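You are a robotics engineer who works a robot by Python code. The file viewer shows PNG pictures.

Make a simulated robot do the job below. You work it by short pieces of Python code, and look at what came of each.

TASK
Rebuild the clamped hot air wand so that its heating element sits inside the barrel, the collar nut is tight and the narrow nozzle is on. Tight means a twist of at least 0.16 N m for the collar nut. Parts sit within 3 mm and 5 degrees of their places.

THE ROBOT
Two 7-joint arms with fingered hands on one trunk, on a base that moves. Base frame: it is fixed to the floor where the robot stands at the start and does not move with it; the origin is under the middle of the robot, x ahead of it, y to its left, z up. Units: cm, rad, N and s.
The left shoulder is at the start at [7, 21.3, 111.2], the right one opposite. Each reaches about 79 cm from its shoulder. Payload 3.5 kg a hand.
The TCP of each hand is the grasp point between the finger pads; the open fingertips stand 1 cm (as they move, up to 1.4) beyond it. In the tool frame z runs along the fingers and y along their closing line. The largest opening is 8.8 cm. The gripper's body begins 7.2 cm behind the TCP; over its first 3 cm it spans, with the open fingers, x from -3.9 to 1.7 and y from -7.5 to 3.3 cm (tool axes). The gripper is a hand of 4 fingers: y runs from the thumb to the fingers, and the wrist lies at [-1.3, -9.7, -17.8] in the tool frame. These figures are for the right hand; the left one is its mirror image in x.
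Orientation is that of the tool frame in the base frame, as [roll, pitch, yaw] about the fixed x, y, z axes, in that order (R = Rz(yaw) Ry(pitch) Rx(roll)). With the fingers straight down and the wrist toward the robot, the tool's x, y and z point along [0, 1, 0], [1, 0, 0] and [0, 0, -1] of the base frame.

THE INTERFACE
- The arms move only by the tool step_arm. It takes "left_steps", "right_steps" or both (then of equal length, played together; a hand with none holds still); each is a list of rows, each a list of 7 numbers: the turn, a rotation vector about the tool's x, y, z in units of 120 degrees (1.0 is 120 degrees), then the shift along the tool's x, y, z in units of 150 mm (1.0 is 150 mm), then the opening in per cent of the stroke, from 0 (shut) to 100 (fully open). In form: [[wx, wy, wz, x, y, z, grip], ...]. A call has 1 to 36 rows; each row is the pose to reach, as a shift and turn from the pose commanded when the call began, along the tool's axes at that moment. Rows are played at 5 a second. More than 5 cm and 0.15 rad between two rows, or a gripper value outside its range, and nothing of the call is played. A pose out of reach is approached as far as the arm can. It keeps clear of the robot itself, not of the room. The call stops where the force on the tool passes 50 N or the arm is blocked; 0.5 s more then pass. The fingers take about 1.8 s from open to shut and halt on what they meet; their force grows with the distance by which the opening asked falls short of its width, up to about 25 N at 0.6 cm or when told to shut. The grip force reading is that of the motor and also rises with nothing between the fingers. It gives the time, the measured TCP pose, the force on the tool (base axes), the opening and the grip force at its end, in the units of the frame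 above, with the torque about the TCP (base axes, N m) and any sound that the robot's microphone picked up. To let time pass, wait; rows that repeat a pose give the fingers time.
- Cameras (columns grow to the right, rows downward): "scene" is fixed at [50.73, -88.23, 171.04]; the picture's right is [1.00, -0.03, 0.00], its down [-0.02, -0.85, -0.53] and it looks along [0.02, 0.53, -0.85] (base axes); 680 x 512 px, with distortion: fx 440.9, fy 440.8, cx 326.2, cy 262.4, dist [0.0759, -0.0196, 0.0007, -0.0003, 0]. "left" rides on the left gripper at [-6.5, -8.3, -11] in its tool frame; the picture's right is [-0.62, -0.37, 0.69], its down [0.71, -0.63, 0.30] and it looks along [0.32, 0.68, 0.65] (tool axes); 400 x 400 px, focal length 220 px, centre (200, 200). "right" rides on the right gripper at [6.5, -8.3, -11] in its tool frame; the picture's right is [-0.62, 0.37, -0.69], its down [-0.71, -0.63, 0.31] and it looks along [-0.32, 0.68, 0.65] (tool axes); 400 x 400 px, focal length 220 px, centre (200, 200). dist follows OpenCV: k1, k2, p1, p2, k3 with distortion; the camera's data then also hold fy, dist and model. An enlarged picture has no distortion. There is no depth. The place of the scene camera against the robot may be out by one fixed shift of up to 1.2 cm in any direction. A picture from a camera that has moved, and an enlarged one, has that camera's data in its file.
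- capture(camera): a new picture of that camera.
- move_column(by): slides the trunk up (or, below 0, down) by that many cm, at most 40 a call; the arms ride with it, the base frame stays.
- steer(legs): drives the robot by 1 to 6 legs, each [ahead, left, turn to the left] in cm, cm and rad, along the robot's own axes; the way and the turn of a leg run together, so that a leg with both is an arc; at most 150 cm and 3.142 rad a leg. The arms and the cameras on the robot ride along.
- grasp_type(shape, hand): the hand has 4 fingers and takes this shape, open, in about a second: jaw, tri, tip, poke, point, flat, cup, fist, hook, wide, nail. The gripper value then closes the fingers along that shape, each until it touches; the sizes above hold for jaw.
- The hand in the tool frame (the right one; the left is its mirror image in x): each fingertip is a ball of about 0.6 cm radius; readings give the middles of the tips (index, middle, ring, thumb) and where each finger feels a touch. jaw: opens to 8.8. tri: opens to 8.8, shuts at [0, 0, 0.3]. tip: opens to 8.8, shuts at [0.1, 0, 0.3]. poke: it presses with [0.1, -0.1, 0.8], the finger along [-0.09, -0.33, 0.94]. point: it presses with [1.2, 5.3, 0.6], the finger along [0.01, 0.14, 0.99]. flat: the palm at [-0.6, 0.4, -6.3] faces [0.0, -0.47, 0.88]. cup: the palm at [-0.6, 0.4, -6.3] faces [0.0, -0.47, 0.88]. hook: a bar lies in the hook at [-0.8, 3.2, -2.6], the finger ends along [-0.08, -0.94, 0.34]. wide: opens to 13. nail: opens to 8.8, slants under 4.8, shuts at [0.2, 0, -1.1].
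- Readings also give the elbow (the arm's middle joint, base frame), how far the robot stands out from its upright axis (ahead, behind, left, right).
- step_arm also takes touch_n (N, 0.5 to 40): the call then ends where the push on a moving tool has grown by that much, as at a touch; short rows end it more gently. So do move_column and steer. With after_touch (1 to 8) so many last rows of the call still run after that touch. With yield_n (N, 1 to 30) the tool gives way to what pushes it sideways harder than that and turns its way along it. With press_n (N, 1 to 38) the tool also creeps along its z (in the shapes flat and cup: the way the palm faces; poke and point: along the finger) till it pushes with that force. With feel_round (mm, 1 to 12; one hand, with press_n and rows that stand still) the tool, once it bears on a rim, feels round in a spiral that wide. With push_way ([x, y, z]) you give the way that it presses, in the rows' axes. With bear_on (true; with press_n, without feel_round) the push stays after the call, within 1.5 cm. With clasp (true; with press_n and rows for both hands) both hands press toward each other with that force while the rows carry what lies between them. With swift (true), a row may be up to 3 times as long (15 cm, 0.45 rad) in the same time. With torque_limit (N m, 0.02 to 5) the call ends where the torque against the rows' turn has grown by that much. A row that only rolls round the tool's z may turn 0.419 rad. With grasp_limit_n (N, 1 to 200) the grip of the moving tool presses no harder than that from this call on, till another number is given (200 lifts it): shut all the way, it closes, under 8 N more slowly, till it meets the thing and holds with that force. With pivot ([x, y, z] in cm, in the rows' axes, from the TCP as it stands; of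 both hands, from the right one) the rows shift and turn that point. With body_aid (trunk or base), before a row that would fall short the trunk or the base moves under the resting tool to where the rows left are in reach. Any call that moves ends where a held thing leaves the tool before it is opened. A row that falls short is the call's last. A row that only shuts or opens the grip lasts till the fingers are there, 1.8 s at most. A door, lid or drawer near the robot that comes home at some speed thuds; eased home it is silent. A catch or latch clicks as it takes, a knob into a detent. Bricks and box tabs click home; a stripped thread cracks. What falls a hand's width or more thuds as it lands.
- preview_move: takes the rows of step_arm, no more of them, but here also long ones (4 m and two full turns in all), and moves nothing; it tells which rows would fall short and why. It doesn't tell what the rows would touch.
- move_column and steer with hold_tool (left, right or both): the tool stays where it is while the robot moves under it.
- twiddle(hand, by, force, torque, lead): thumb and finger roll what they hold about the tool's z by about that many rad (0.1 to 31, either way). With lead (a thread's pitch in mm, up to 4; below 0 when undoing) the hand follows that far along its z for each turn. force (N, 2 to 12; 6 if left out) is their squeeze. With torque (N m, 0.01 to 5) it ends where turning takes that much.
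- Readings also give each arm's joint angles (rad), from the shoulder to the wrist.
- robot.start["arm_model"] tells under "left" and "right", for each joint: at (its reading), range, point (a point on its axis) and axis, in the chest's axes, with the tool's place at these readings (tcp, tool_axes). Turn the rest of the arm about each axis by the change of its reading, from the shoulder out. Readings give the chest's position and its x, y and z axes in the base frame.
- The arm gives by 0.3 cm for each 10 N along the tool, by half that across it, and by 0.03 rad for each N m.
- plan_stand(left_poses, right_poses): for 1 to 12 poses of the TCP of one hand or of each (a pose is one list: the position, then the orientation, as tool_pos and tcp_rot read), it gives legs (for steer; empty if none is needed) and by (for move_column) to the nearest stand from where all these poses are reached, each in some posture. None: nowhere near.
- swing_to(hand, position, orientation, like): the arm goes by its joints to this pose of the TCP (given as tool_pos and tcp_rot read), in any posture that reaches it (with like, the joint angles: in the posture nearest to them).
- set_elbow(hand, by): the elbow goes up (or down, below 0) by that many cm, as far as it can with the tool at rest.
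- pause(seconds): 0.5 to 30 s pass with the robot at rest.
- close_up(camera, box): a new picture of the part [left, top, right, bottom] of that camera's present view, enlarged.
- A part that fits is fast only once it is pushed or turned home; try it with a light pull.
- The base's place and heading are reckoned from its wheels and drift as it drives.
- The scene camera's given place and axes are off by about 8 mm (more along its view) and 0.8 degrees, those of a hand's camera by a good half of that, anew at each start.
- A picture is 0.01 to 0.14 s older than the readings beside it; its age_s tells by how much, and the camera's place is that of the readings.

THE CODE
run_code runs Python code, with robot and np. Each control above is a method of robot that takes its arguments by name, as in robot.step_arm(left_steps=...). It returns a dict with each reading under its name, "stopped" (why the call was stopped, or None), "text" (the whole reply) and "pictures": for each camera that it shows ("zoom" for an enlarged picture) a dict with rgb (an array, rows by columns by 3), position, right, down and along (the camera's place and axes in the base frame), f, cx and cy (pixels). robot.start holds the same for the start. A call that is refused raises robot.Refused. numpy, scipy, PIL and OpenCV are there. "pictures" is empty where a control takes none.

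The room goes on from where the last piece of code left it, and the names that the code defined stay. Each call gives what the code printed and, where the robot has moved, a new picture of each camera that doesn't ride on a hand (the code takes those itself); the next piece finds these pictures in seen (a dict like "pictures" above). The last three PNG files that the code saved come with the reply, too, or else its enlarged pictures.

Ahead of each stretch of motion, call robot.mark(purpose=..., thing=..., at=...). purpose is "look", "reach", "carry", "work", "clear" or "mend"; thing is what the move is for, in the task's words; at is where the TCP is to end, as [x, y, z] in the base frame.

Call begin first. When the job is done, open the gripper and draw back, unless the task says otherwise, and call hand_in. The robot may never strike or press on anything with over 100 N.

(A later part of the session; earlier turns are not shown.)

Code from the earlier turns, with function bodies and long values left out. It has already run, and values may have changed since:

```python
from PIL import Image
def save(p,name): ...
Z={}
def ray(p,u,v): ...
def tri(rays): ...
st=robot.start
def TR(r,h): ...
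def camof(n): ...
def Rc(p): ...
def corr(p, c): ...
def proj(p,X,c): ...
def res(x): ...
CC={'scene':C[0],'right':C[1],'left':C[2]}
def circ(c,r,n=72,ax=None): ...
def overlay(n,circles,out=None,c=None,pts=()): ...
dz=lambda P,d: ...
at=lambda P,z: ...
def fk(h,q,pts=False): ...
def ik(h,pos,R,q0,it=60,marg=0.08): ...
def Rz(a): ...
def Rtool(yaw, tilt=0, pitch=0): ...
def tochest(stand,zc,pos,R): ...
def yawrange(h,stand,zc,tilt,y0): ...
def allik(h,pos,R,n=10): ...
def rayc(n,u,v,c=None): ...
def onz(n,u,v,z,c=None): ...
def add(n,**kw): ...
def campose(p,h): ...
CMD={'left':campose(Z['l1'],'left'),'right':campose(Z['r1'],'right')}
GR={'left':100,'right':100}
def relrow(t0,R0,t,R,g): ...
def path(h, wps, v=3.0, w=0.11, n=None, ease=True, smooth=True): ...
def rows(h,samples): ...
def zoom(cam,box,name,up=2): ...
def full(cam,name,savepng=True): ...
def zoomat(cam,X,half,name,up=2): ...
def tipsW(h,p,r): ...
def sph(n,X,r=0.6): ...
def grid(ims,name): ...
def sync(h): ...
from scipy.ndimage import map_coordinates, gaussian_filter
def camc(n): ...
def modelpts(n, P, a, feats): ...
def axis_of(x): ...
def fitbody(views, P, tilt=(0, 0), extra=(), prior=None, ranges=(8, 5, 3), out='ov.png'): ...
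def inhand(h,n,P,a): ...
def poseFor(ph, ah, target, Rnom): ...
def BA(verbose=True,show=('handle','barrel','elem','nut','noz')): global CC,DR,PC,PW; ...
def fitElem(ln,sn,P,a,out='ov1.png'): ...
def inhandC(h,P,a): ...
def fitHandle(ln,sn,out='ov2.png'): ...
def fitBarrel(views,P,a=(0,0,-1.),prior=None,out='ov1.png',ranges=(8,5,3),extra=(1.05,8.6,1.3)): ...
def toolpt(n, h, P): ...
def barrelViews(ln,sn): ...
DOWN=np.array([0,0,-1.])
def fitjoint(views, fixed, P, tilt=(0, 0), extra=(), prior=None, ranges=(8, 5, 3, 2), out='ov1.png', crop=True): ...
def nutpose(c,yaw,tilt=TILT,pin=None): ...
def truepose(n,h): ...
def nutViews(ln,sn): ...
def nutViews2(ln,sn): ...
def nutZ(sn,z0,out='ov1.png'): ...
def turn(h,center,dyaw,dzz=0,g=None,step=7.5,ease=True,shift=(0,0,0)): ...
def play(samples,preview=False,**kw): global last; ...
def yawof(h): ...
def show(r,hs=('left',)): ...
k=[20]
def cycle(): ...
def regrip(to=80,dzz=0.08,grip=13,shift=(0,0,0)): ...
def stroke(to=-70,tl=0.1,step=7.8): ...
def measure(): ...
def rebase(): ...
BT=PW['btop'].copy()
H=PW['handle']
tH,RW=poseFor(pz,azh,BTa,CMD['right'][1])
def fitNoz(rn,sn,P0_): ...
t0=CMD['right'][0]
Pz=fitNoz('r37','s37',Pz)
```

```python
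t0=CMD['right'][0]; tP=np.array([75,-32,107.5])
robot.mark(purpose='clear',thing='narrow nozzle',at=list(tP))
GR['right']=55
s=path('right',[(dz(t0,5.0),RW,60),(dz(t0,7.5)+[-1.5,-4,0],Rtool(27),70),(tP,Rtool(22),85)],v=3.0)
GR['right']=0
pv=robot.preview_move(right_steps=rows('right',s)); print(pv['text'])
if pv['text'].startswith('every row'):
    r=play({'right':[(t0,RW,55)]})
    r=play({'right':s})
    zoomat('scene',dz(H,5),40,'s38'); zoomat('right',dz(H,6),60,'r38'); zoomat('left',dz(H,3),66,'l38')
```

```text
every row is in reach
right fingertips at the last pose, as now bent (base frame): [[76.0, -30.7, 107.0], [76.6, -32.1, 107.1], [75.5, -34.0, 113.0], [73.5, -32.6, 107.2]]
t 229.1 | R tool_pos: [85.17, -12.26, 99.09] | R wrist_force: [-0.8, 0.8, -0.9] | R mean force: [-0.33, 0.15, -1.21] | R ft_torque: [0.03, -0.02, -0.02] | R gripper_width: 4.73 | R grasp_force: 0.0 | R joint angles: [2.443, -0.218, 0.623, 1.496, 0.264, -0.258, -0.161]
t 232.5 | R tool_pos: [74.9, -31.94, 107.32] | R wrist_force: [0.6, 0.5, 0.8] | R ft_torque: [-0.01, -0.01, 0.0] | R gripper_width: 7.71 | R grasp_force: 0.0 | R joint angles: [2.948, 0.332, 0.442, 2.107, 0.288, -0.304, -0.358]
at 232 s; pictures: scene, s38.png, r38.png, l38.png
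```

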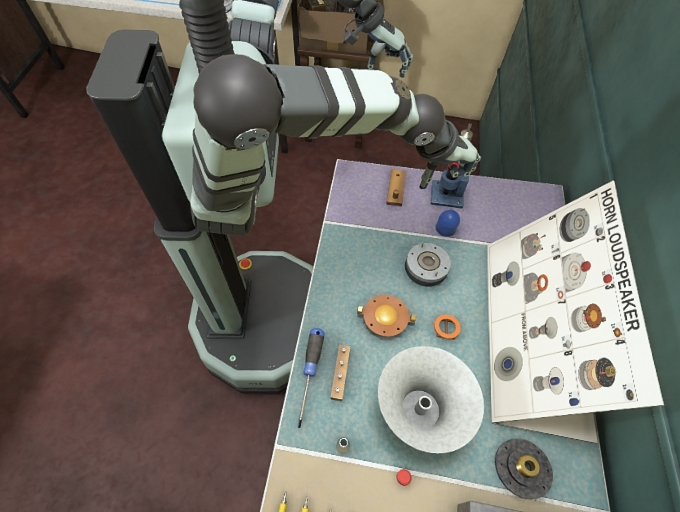

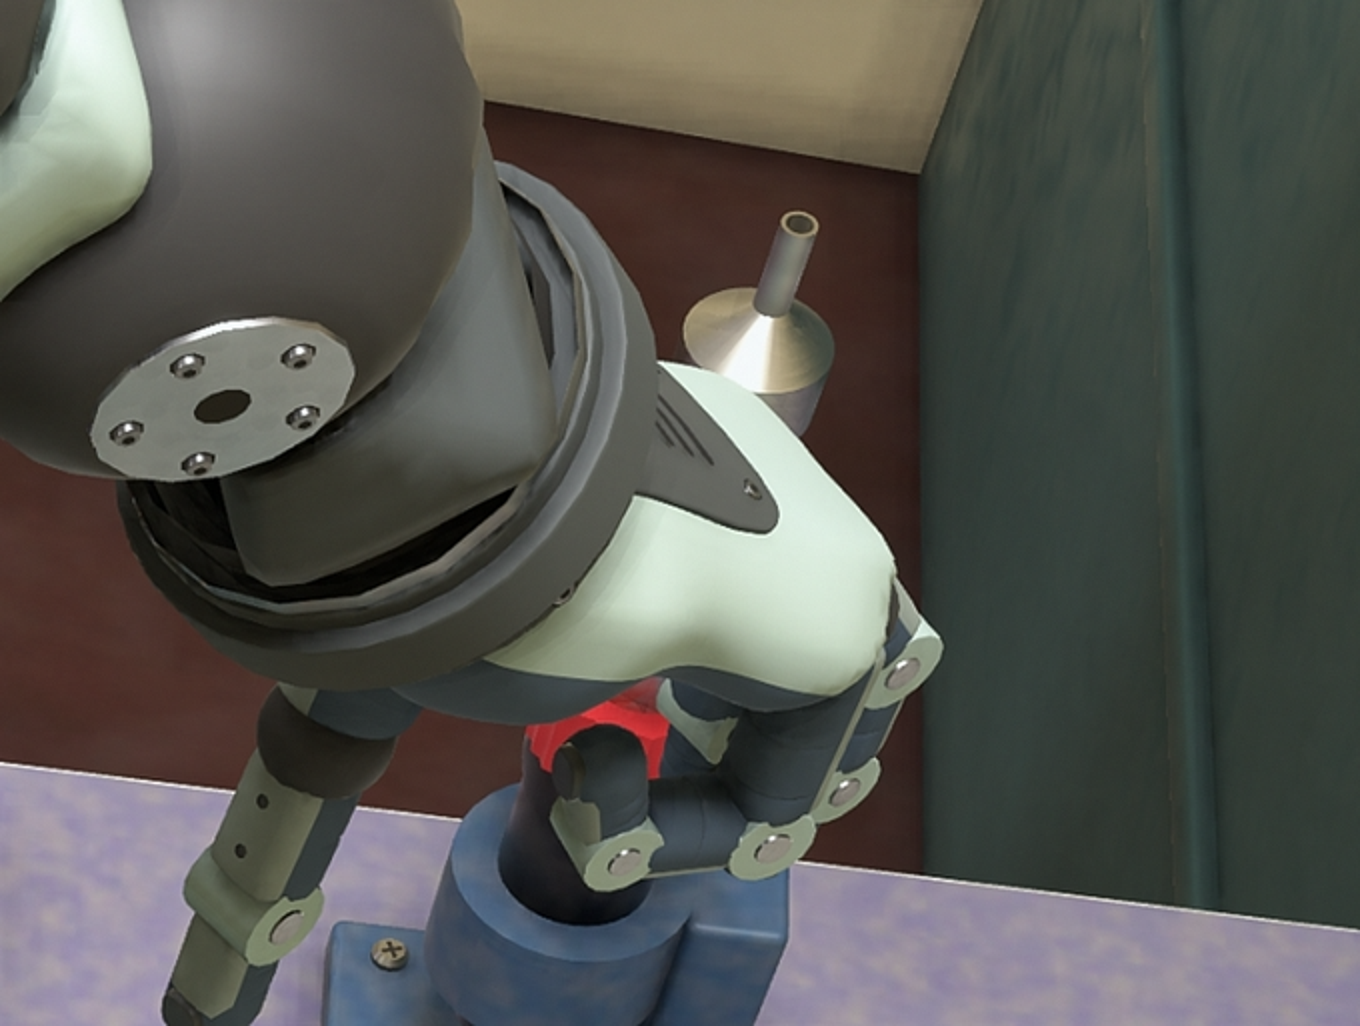

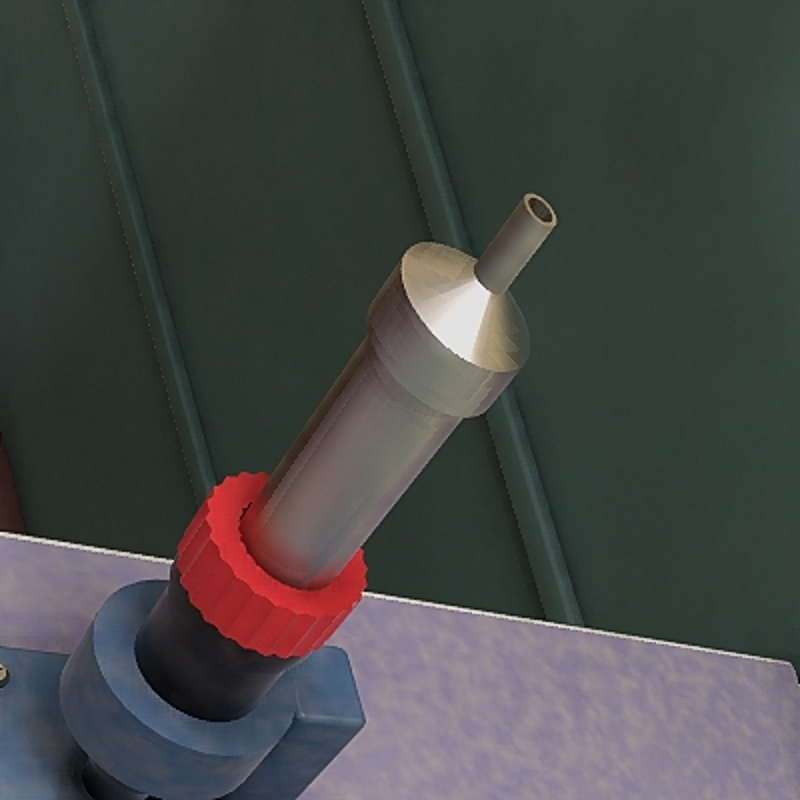

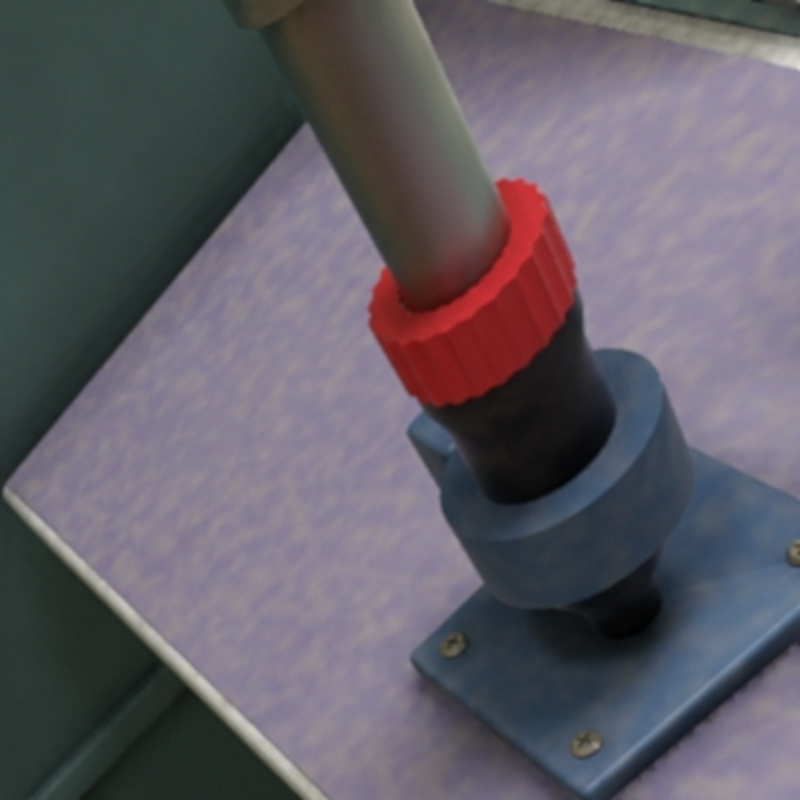

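```python
def ridgephase(n,rng=(-95,-25)):
    p=Z[n]; im=gaussian_filter(np.asarray(p['rgb'],float),(0.5,0.5,0)); th=np.radians(np.arange(*rng,0.5))
    X=dz(H,0.655)+1.745*np.c_[np.cos(th),np.sin(th),0*th]+[0.015,0,0]
    uv=(proj(p,X,CC['scene'])+0.5)/p['up']-0.5
    v=map_coordinates(im[...,0]+im[...,1],[uv[:,1],uv[:,0]],order=1); v=v-np.polyval(np.polyfit(th,v,2),th)
    c=(v*np.exp(-24j*th)).sum(); return round(np.degrees(-np.angle(c))/24,2),round(abs(c)/len(th),1)
for n in ['s%d'%(k[0]-2),'s%d'%(k[0]-1),'s%d'%k[0],'s30','s32','s37']: print(n,ridgephase(n,(-115,-45)))
V2={'r38':lambda e:[('c',0,0.32,'full'),('s',0.2,1.5,0.32),('c',2.57,1.305,(-130,130)),('c',3.966,1.305,(-90,90))],'s38':lambda e:[('c',0,0.32,'full'),('s',0.2,1.5,0.32),('c',2.57,1.305,(0,160)),('c',2.57,1.305,(-160,-90))]}
F2={'r38':[(dz(H,0.655),DOWN,[('c',0,1.745,(-110,110)),('c',1.78,1.745,(-80,80))])]}
P,a,_=fitjoint(V2,F2,tri([rayc('r38',540,210),rayc('s38',799,223)])[0],(0,0),[],ranges=(6,4,3,2))
print('nozzle tip rel handle top',P-H,'bottom',P+a*3.966-H)
a_=np.asarray(st['pictures']['scene']['rgb']); b_=np.asarray(robot.capture(camera='scene')['pictures']['scene']['rgb'])
Image.fromarray(np.hstack([a_[140:,250:],b_[140:,250:]]).astype(np.uint8)).resize((1720,744),Image.BICUBIC).save('cmp.png')
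```

```text
s29 (np.float64(4.03), np.float64(9.3))
s30 (np.float64(-6.08), np.float64(8.5))
s31 (np.float64(-5.87), np.float64(6.6))
s30 (np.float64(-6.08), np.float64(8.5))
s32 (np.float64(-5.72), np.float64(5.4))
s37 (np.float64(-5.36), np.float64(4.8))
P [ 85.077 -12.359 101.792] tilt deg [-0.868 -0.61 ] extra [] cam [-0.001  0.    -0.     0.03  -0.01   0.096] cost 14.4
nozzle tip rel handle top [ 0.    -0.078 11.438] bottom [-0.06  -0.12   7.473]
at 232 s; pictures: ov1.png, cmp.png
```

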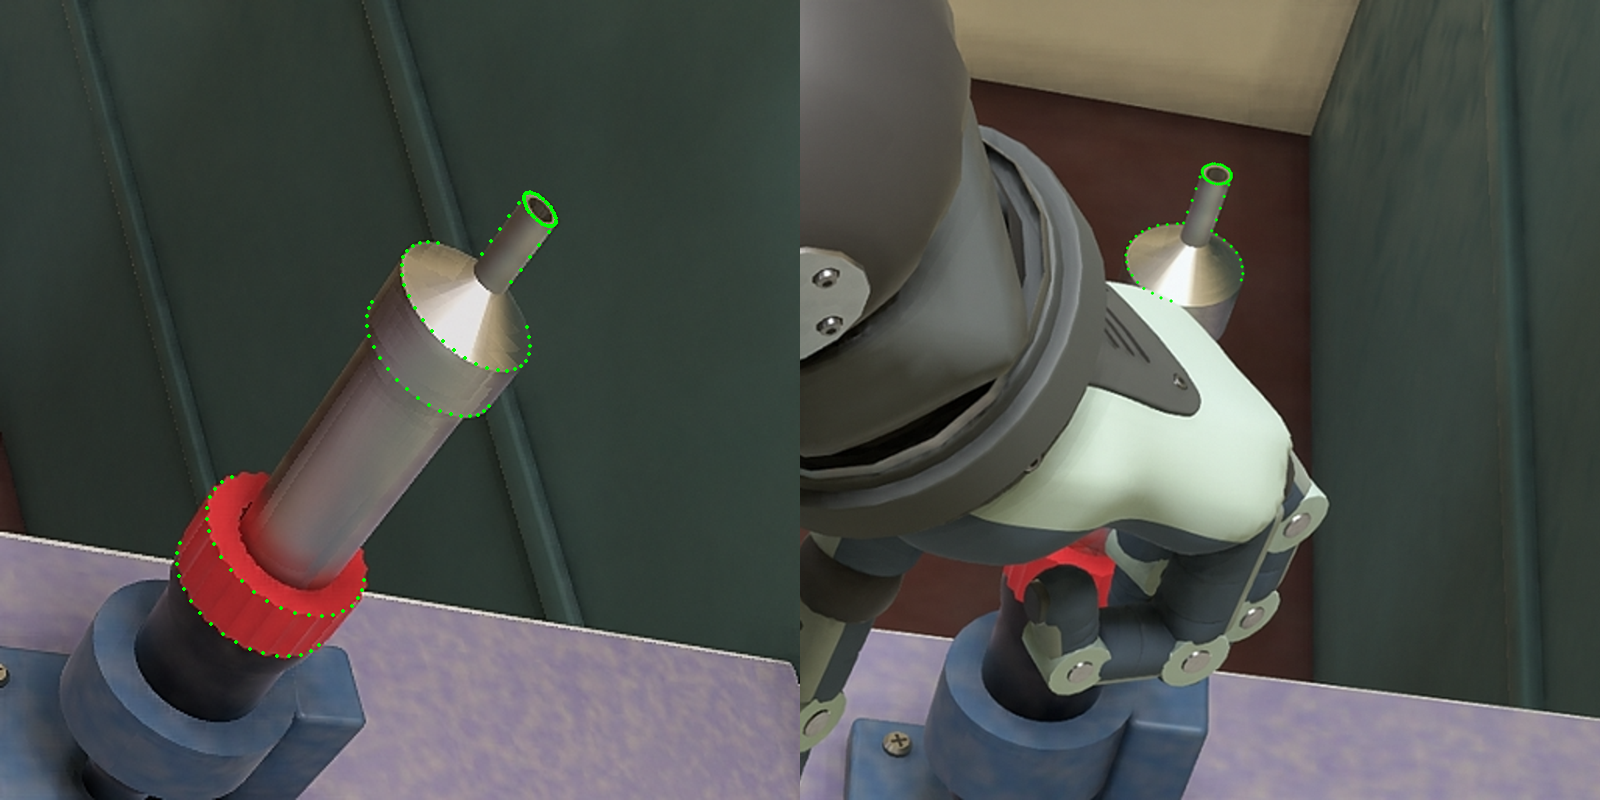

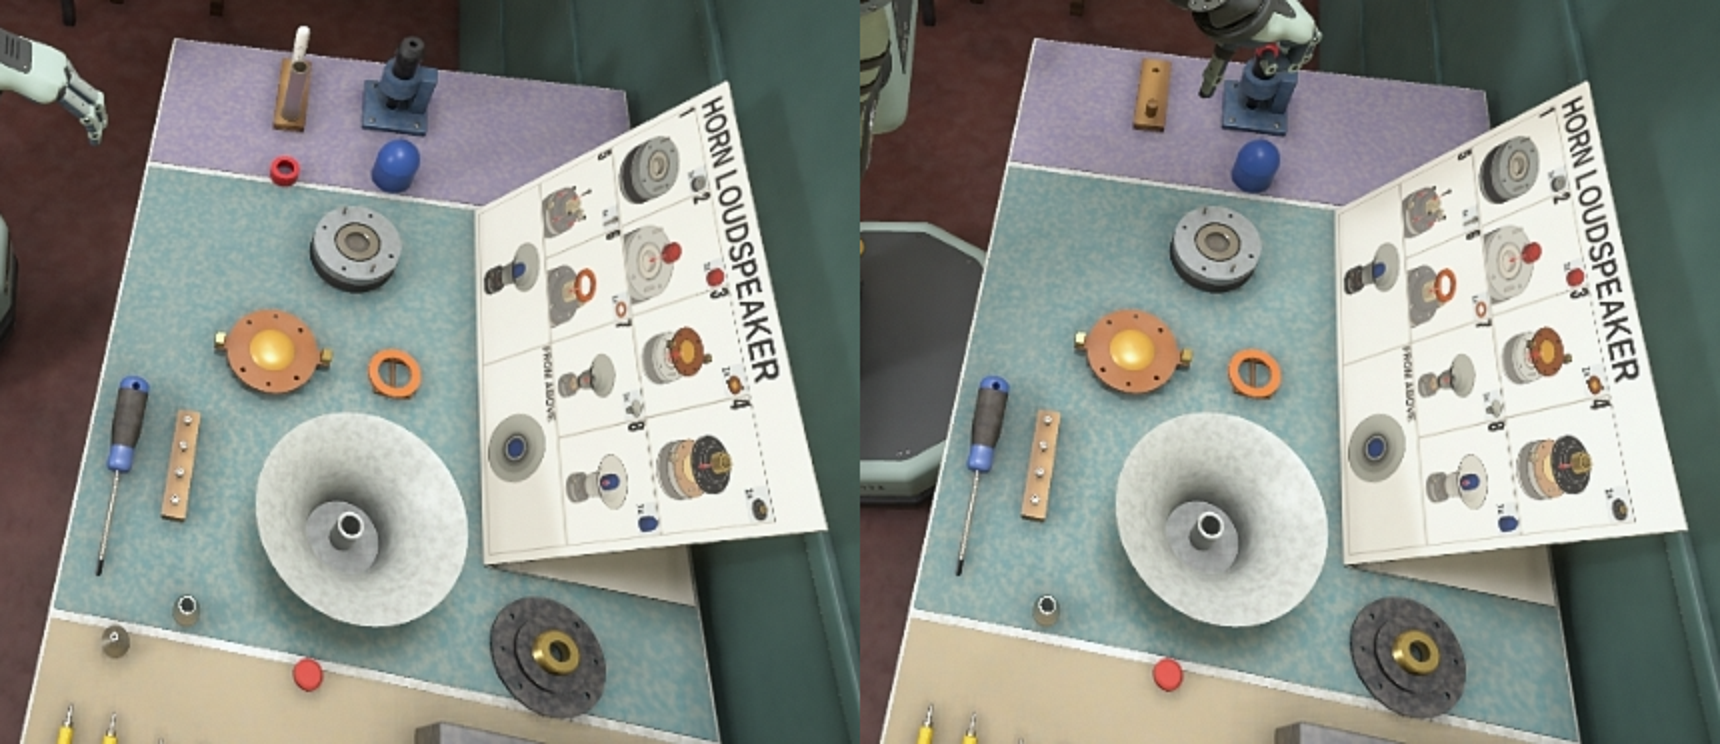

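Request:
hand_in()

```text
Handed in.
```

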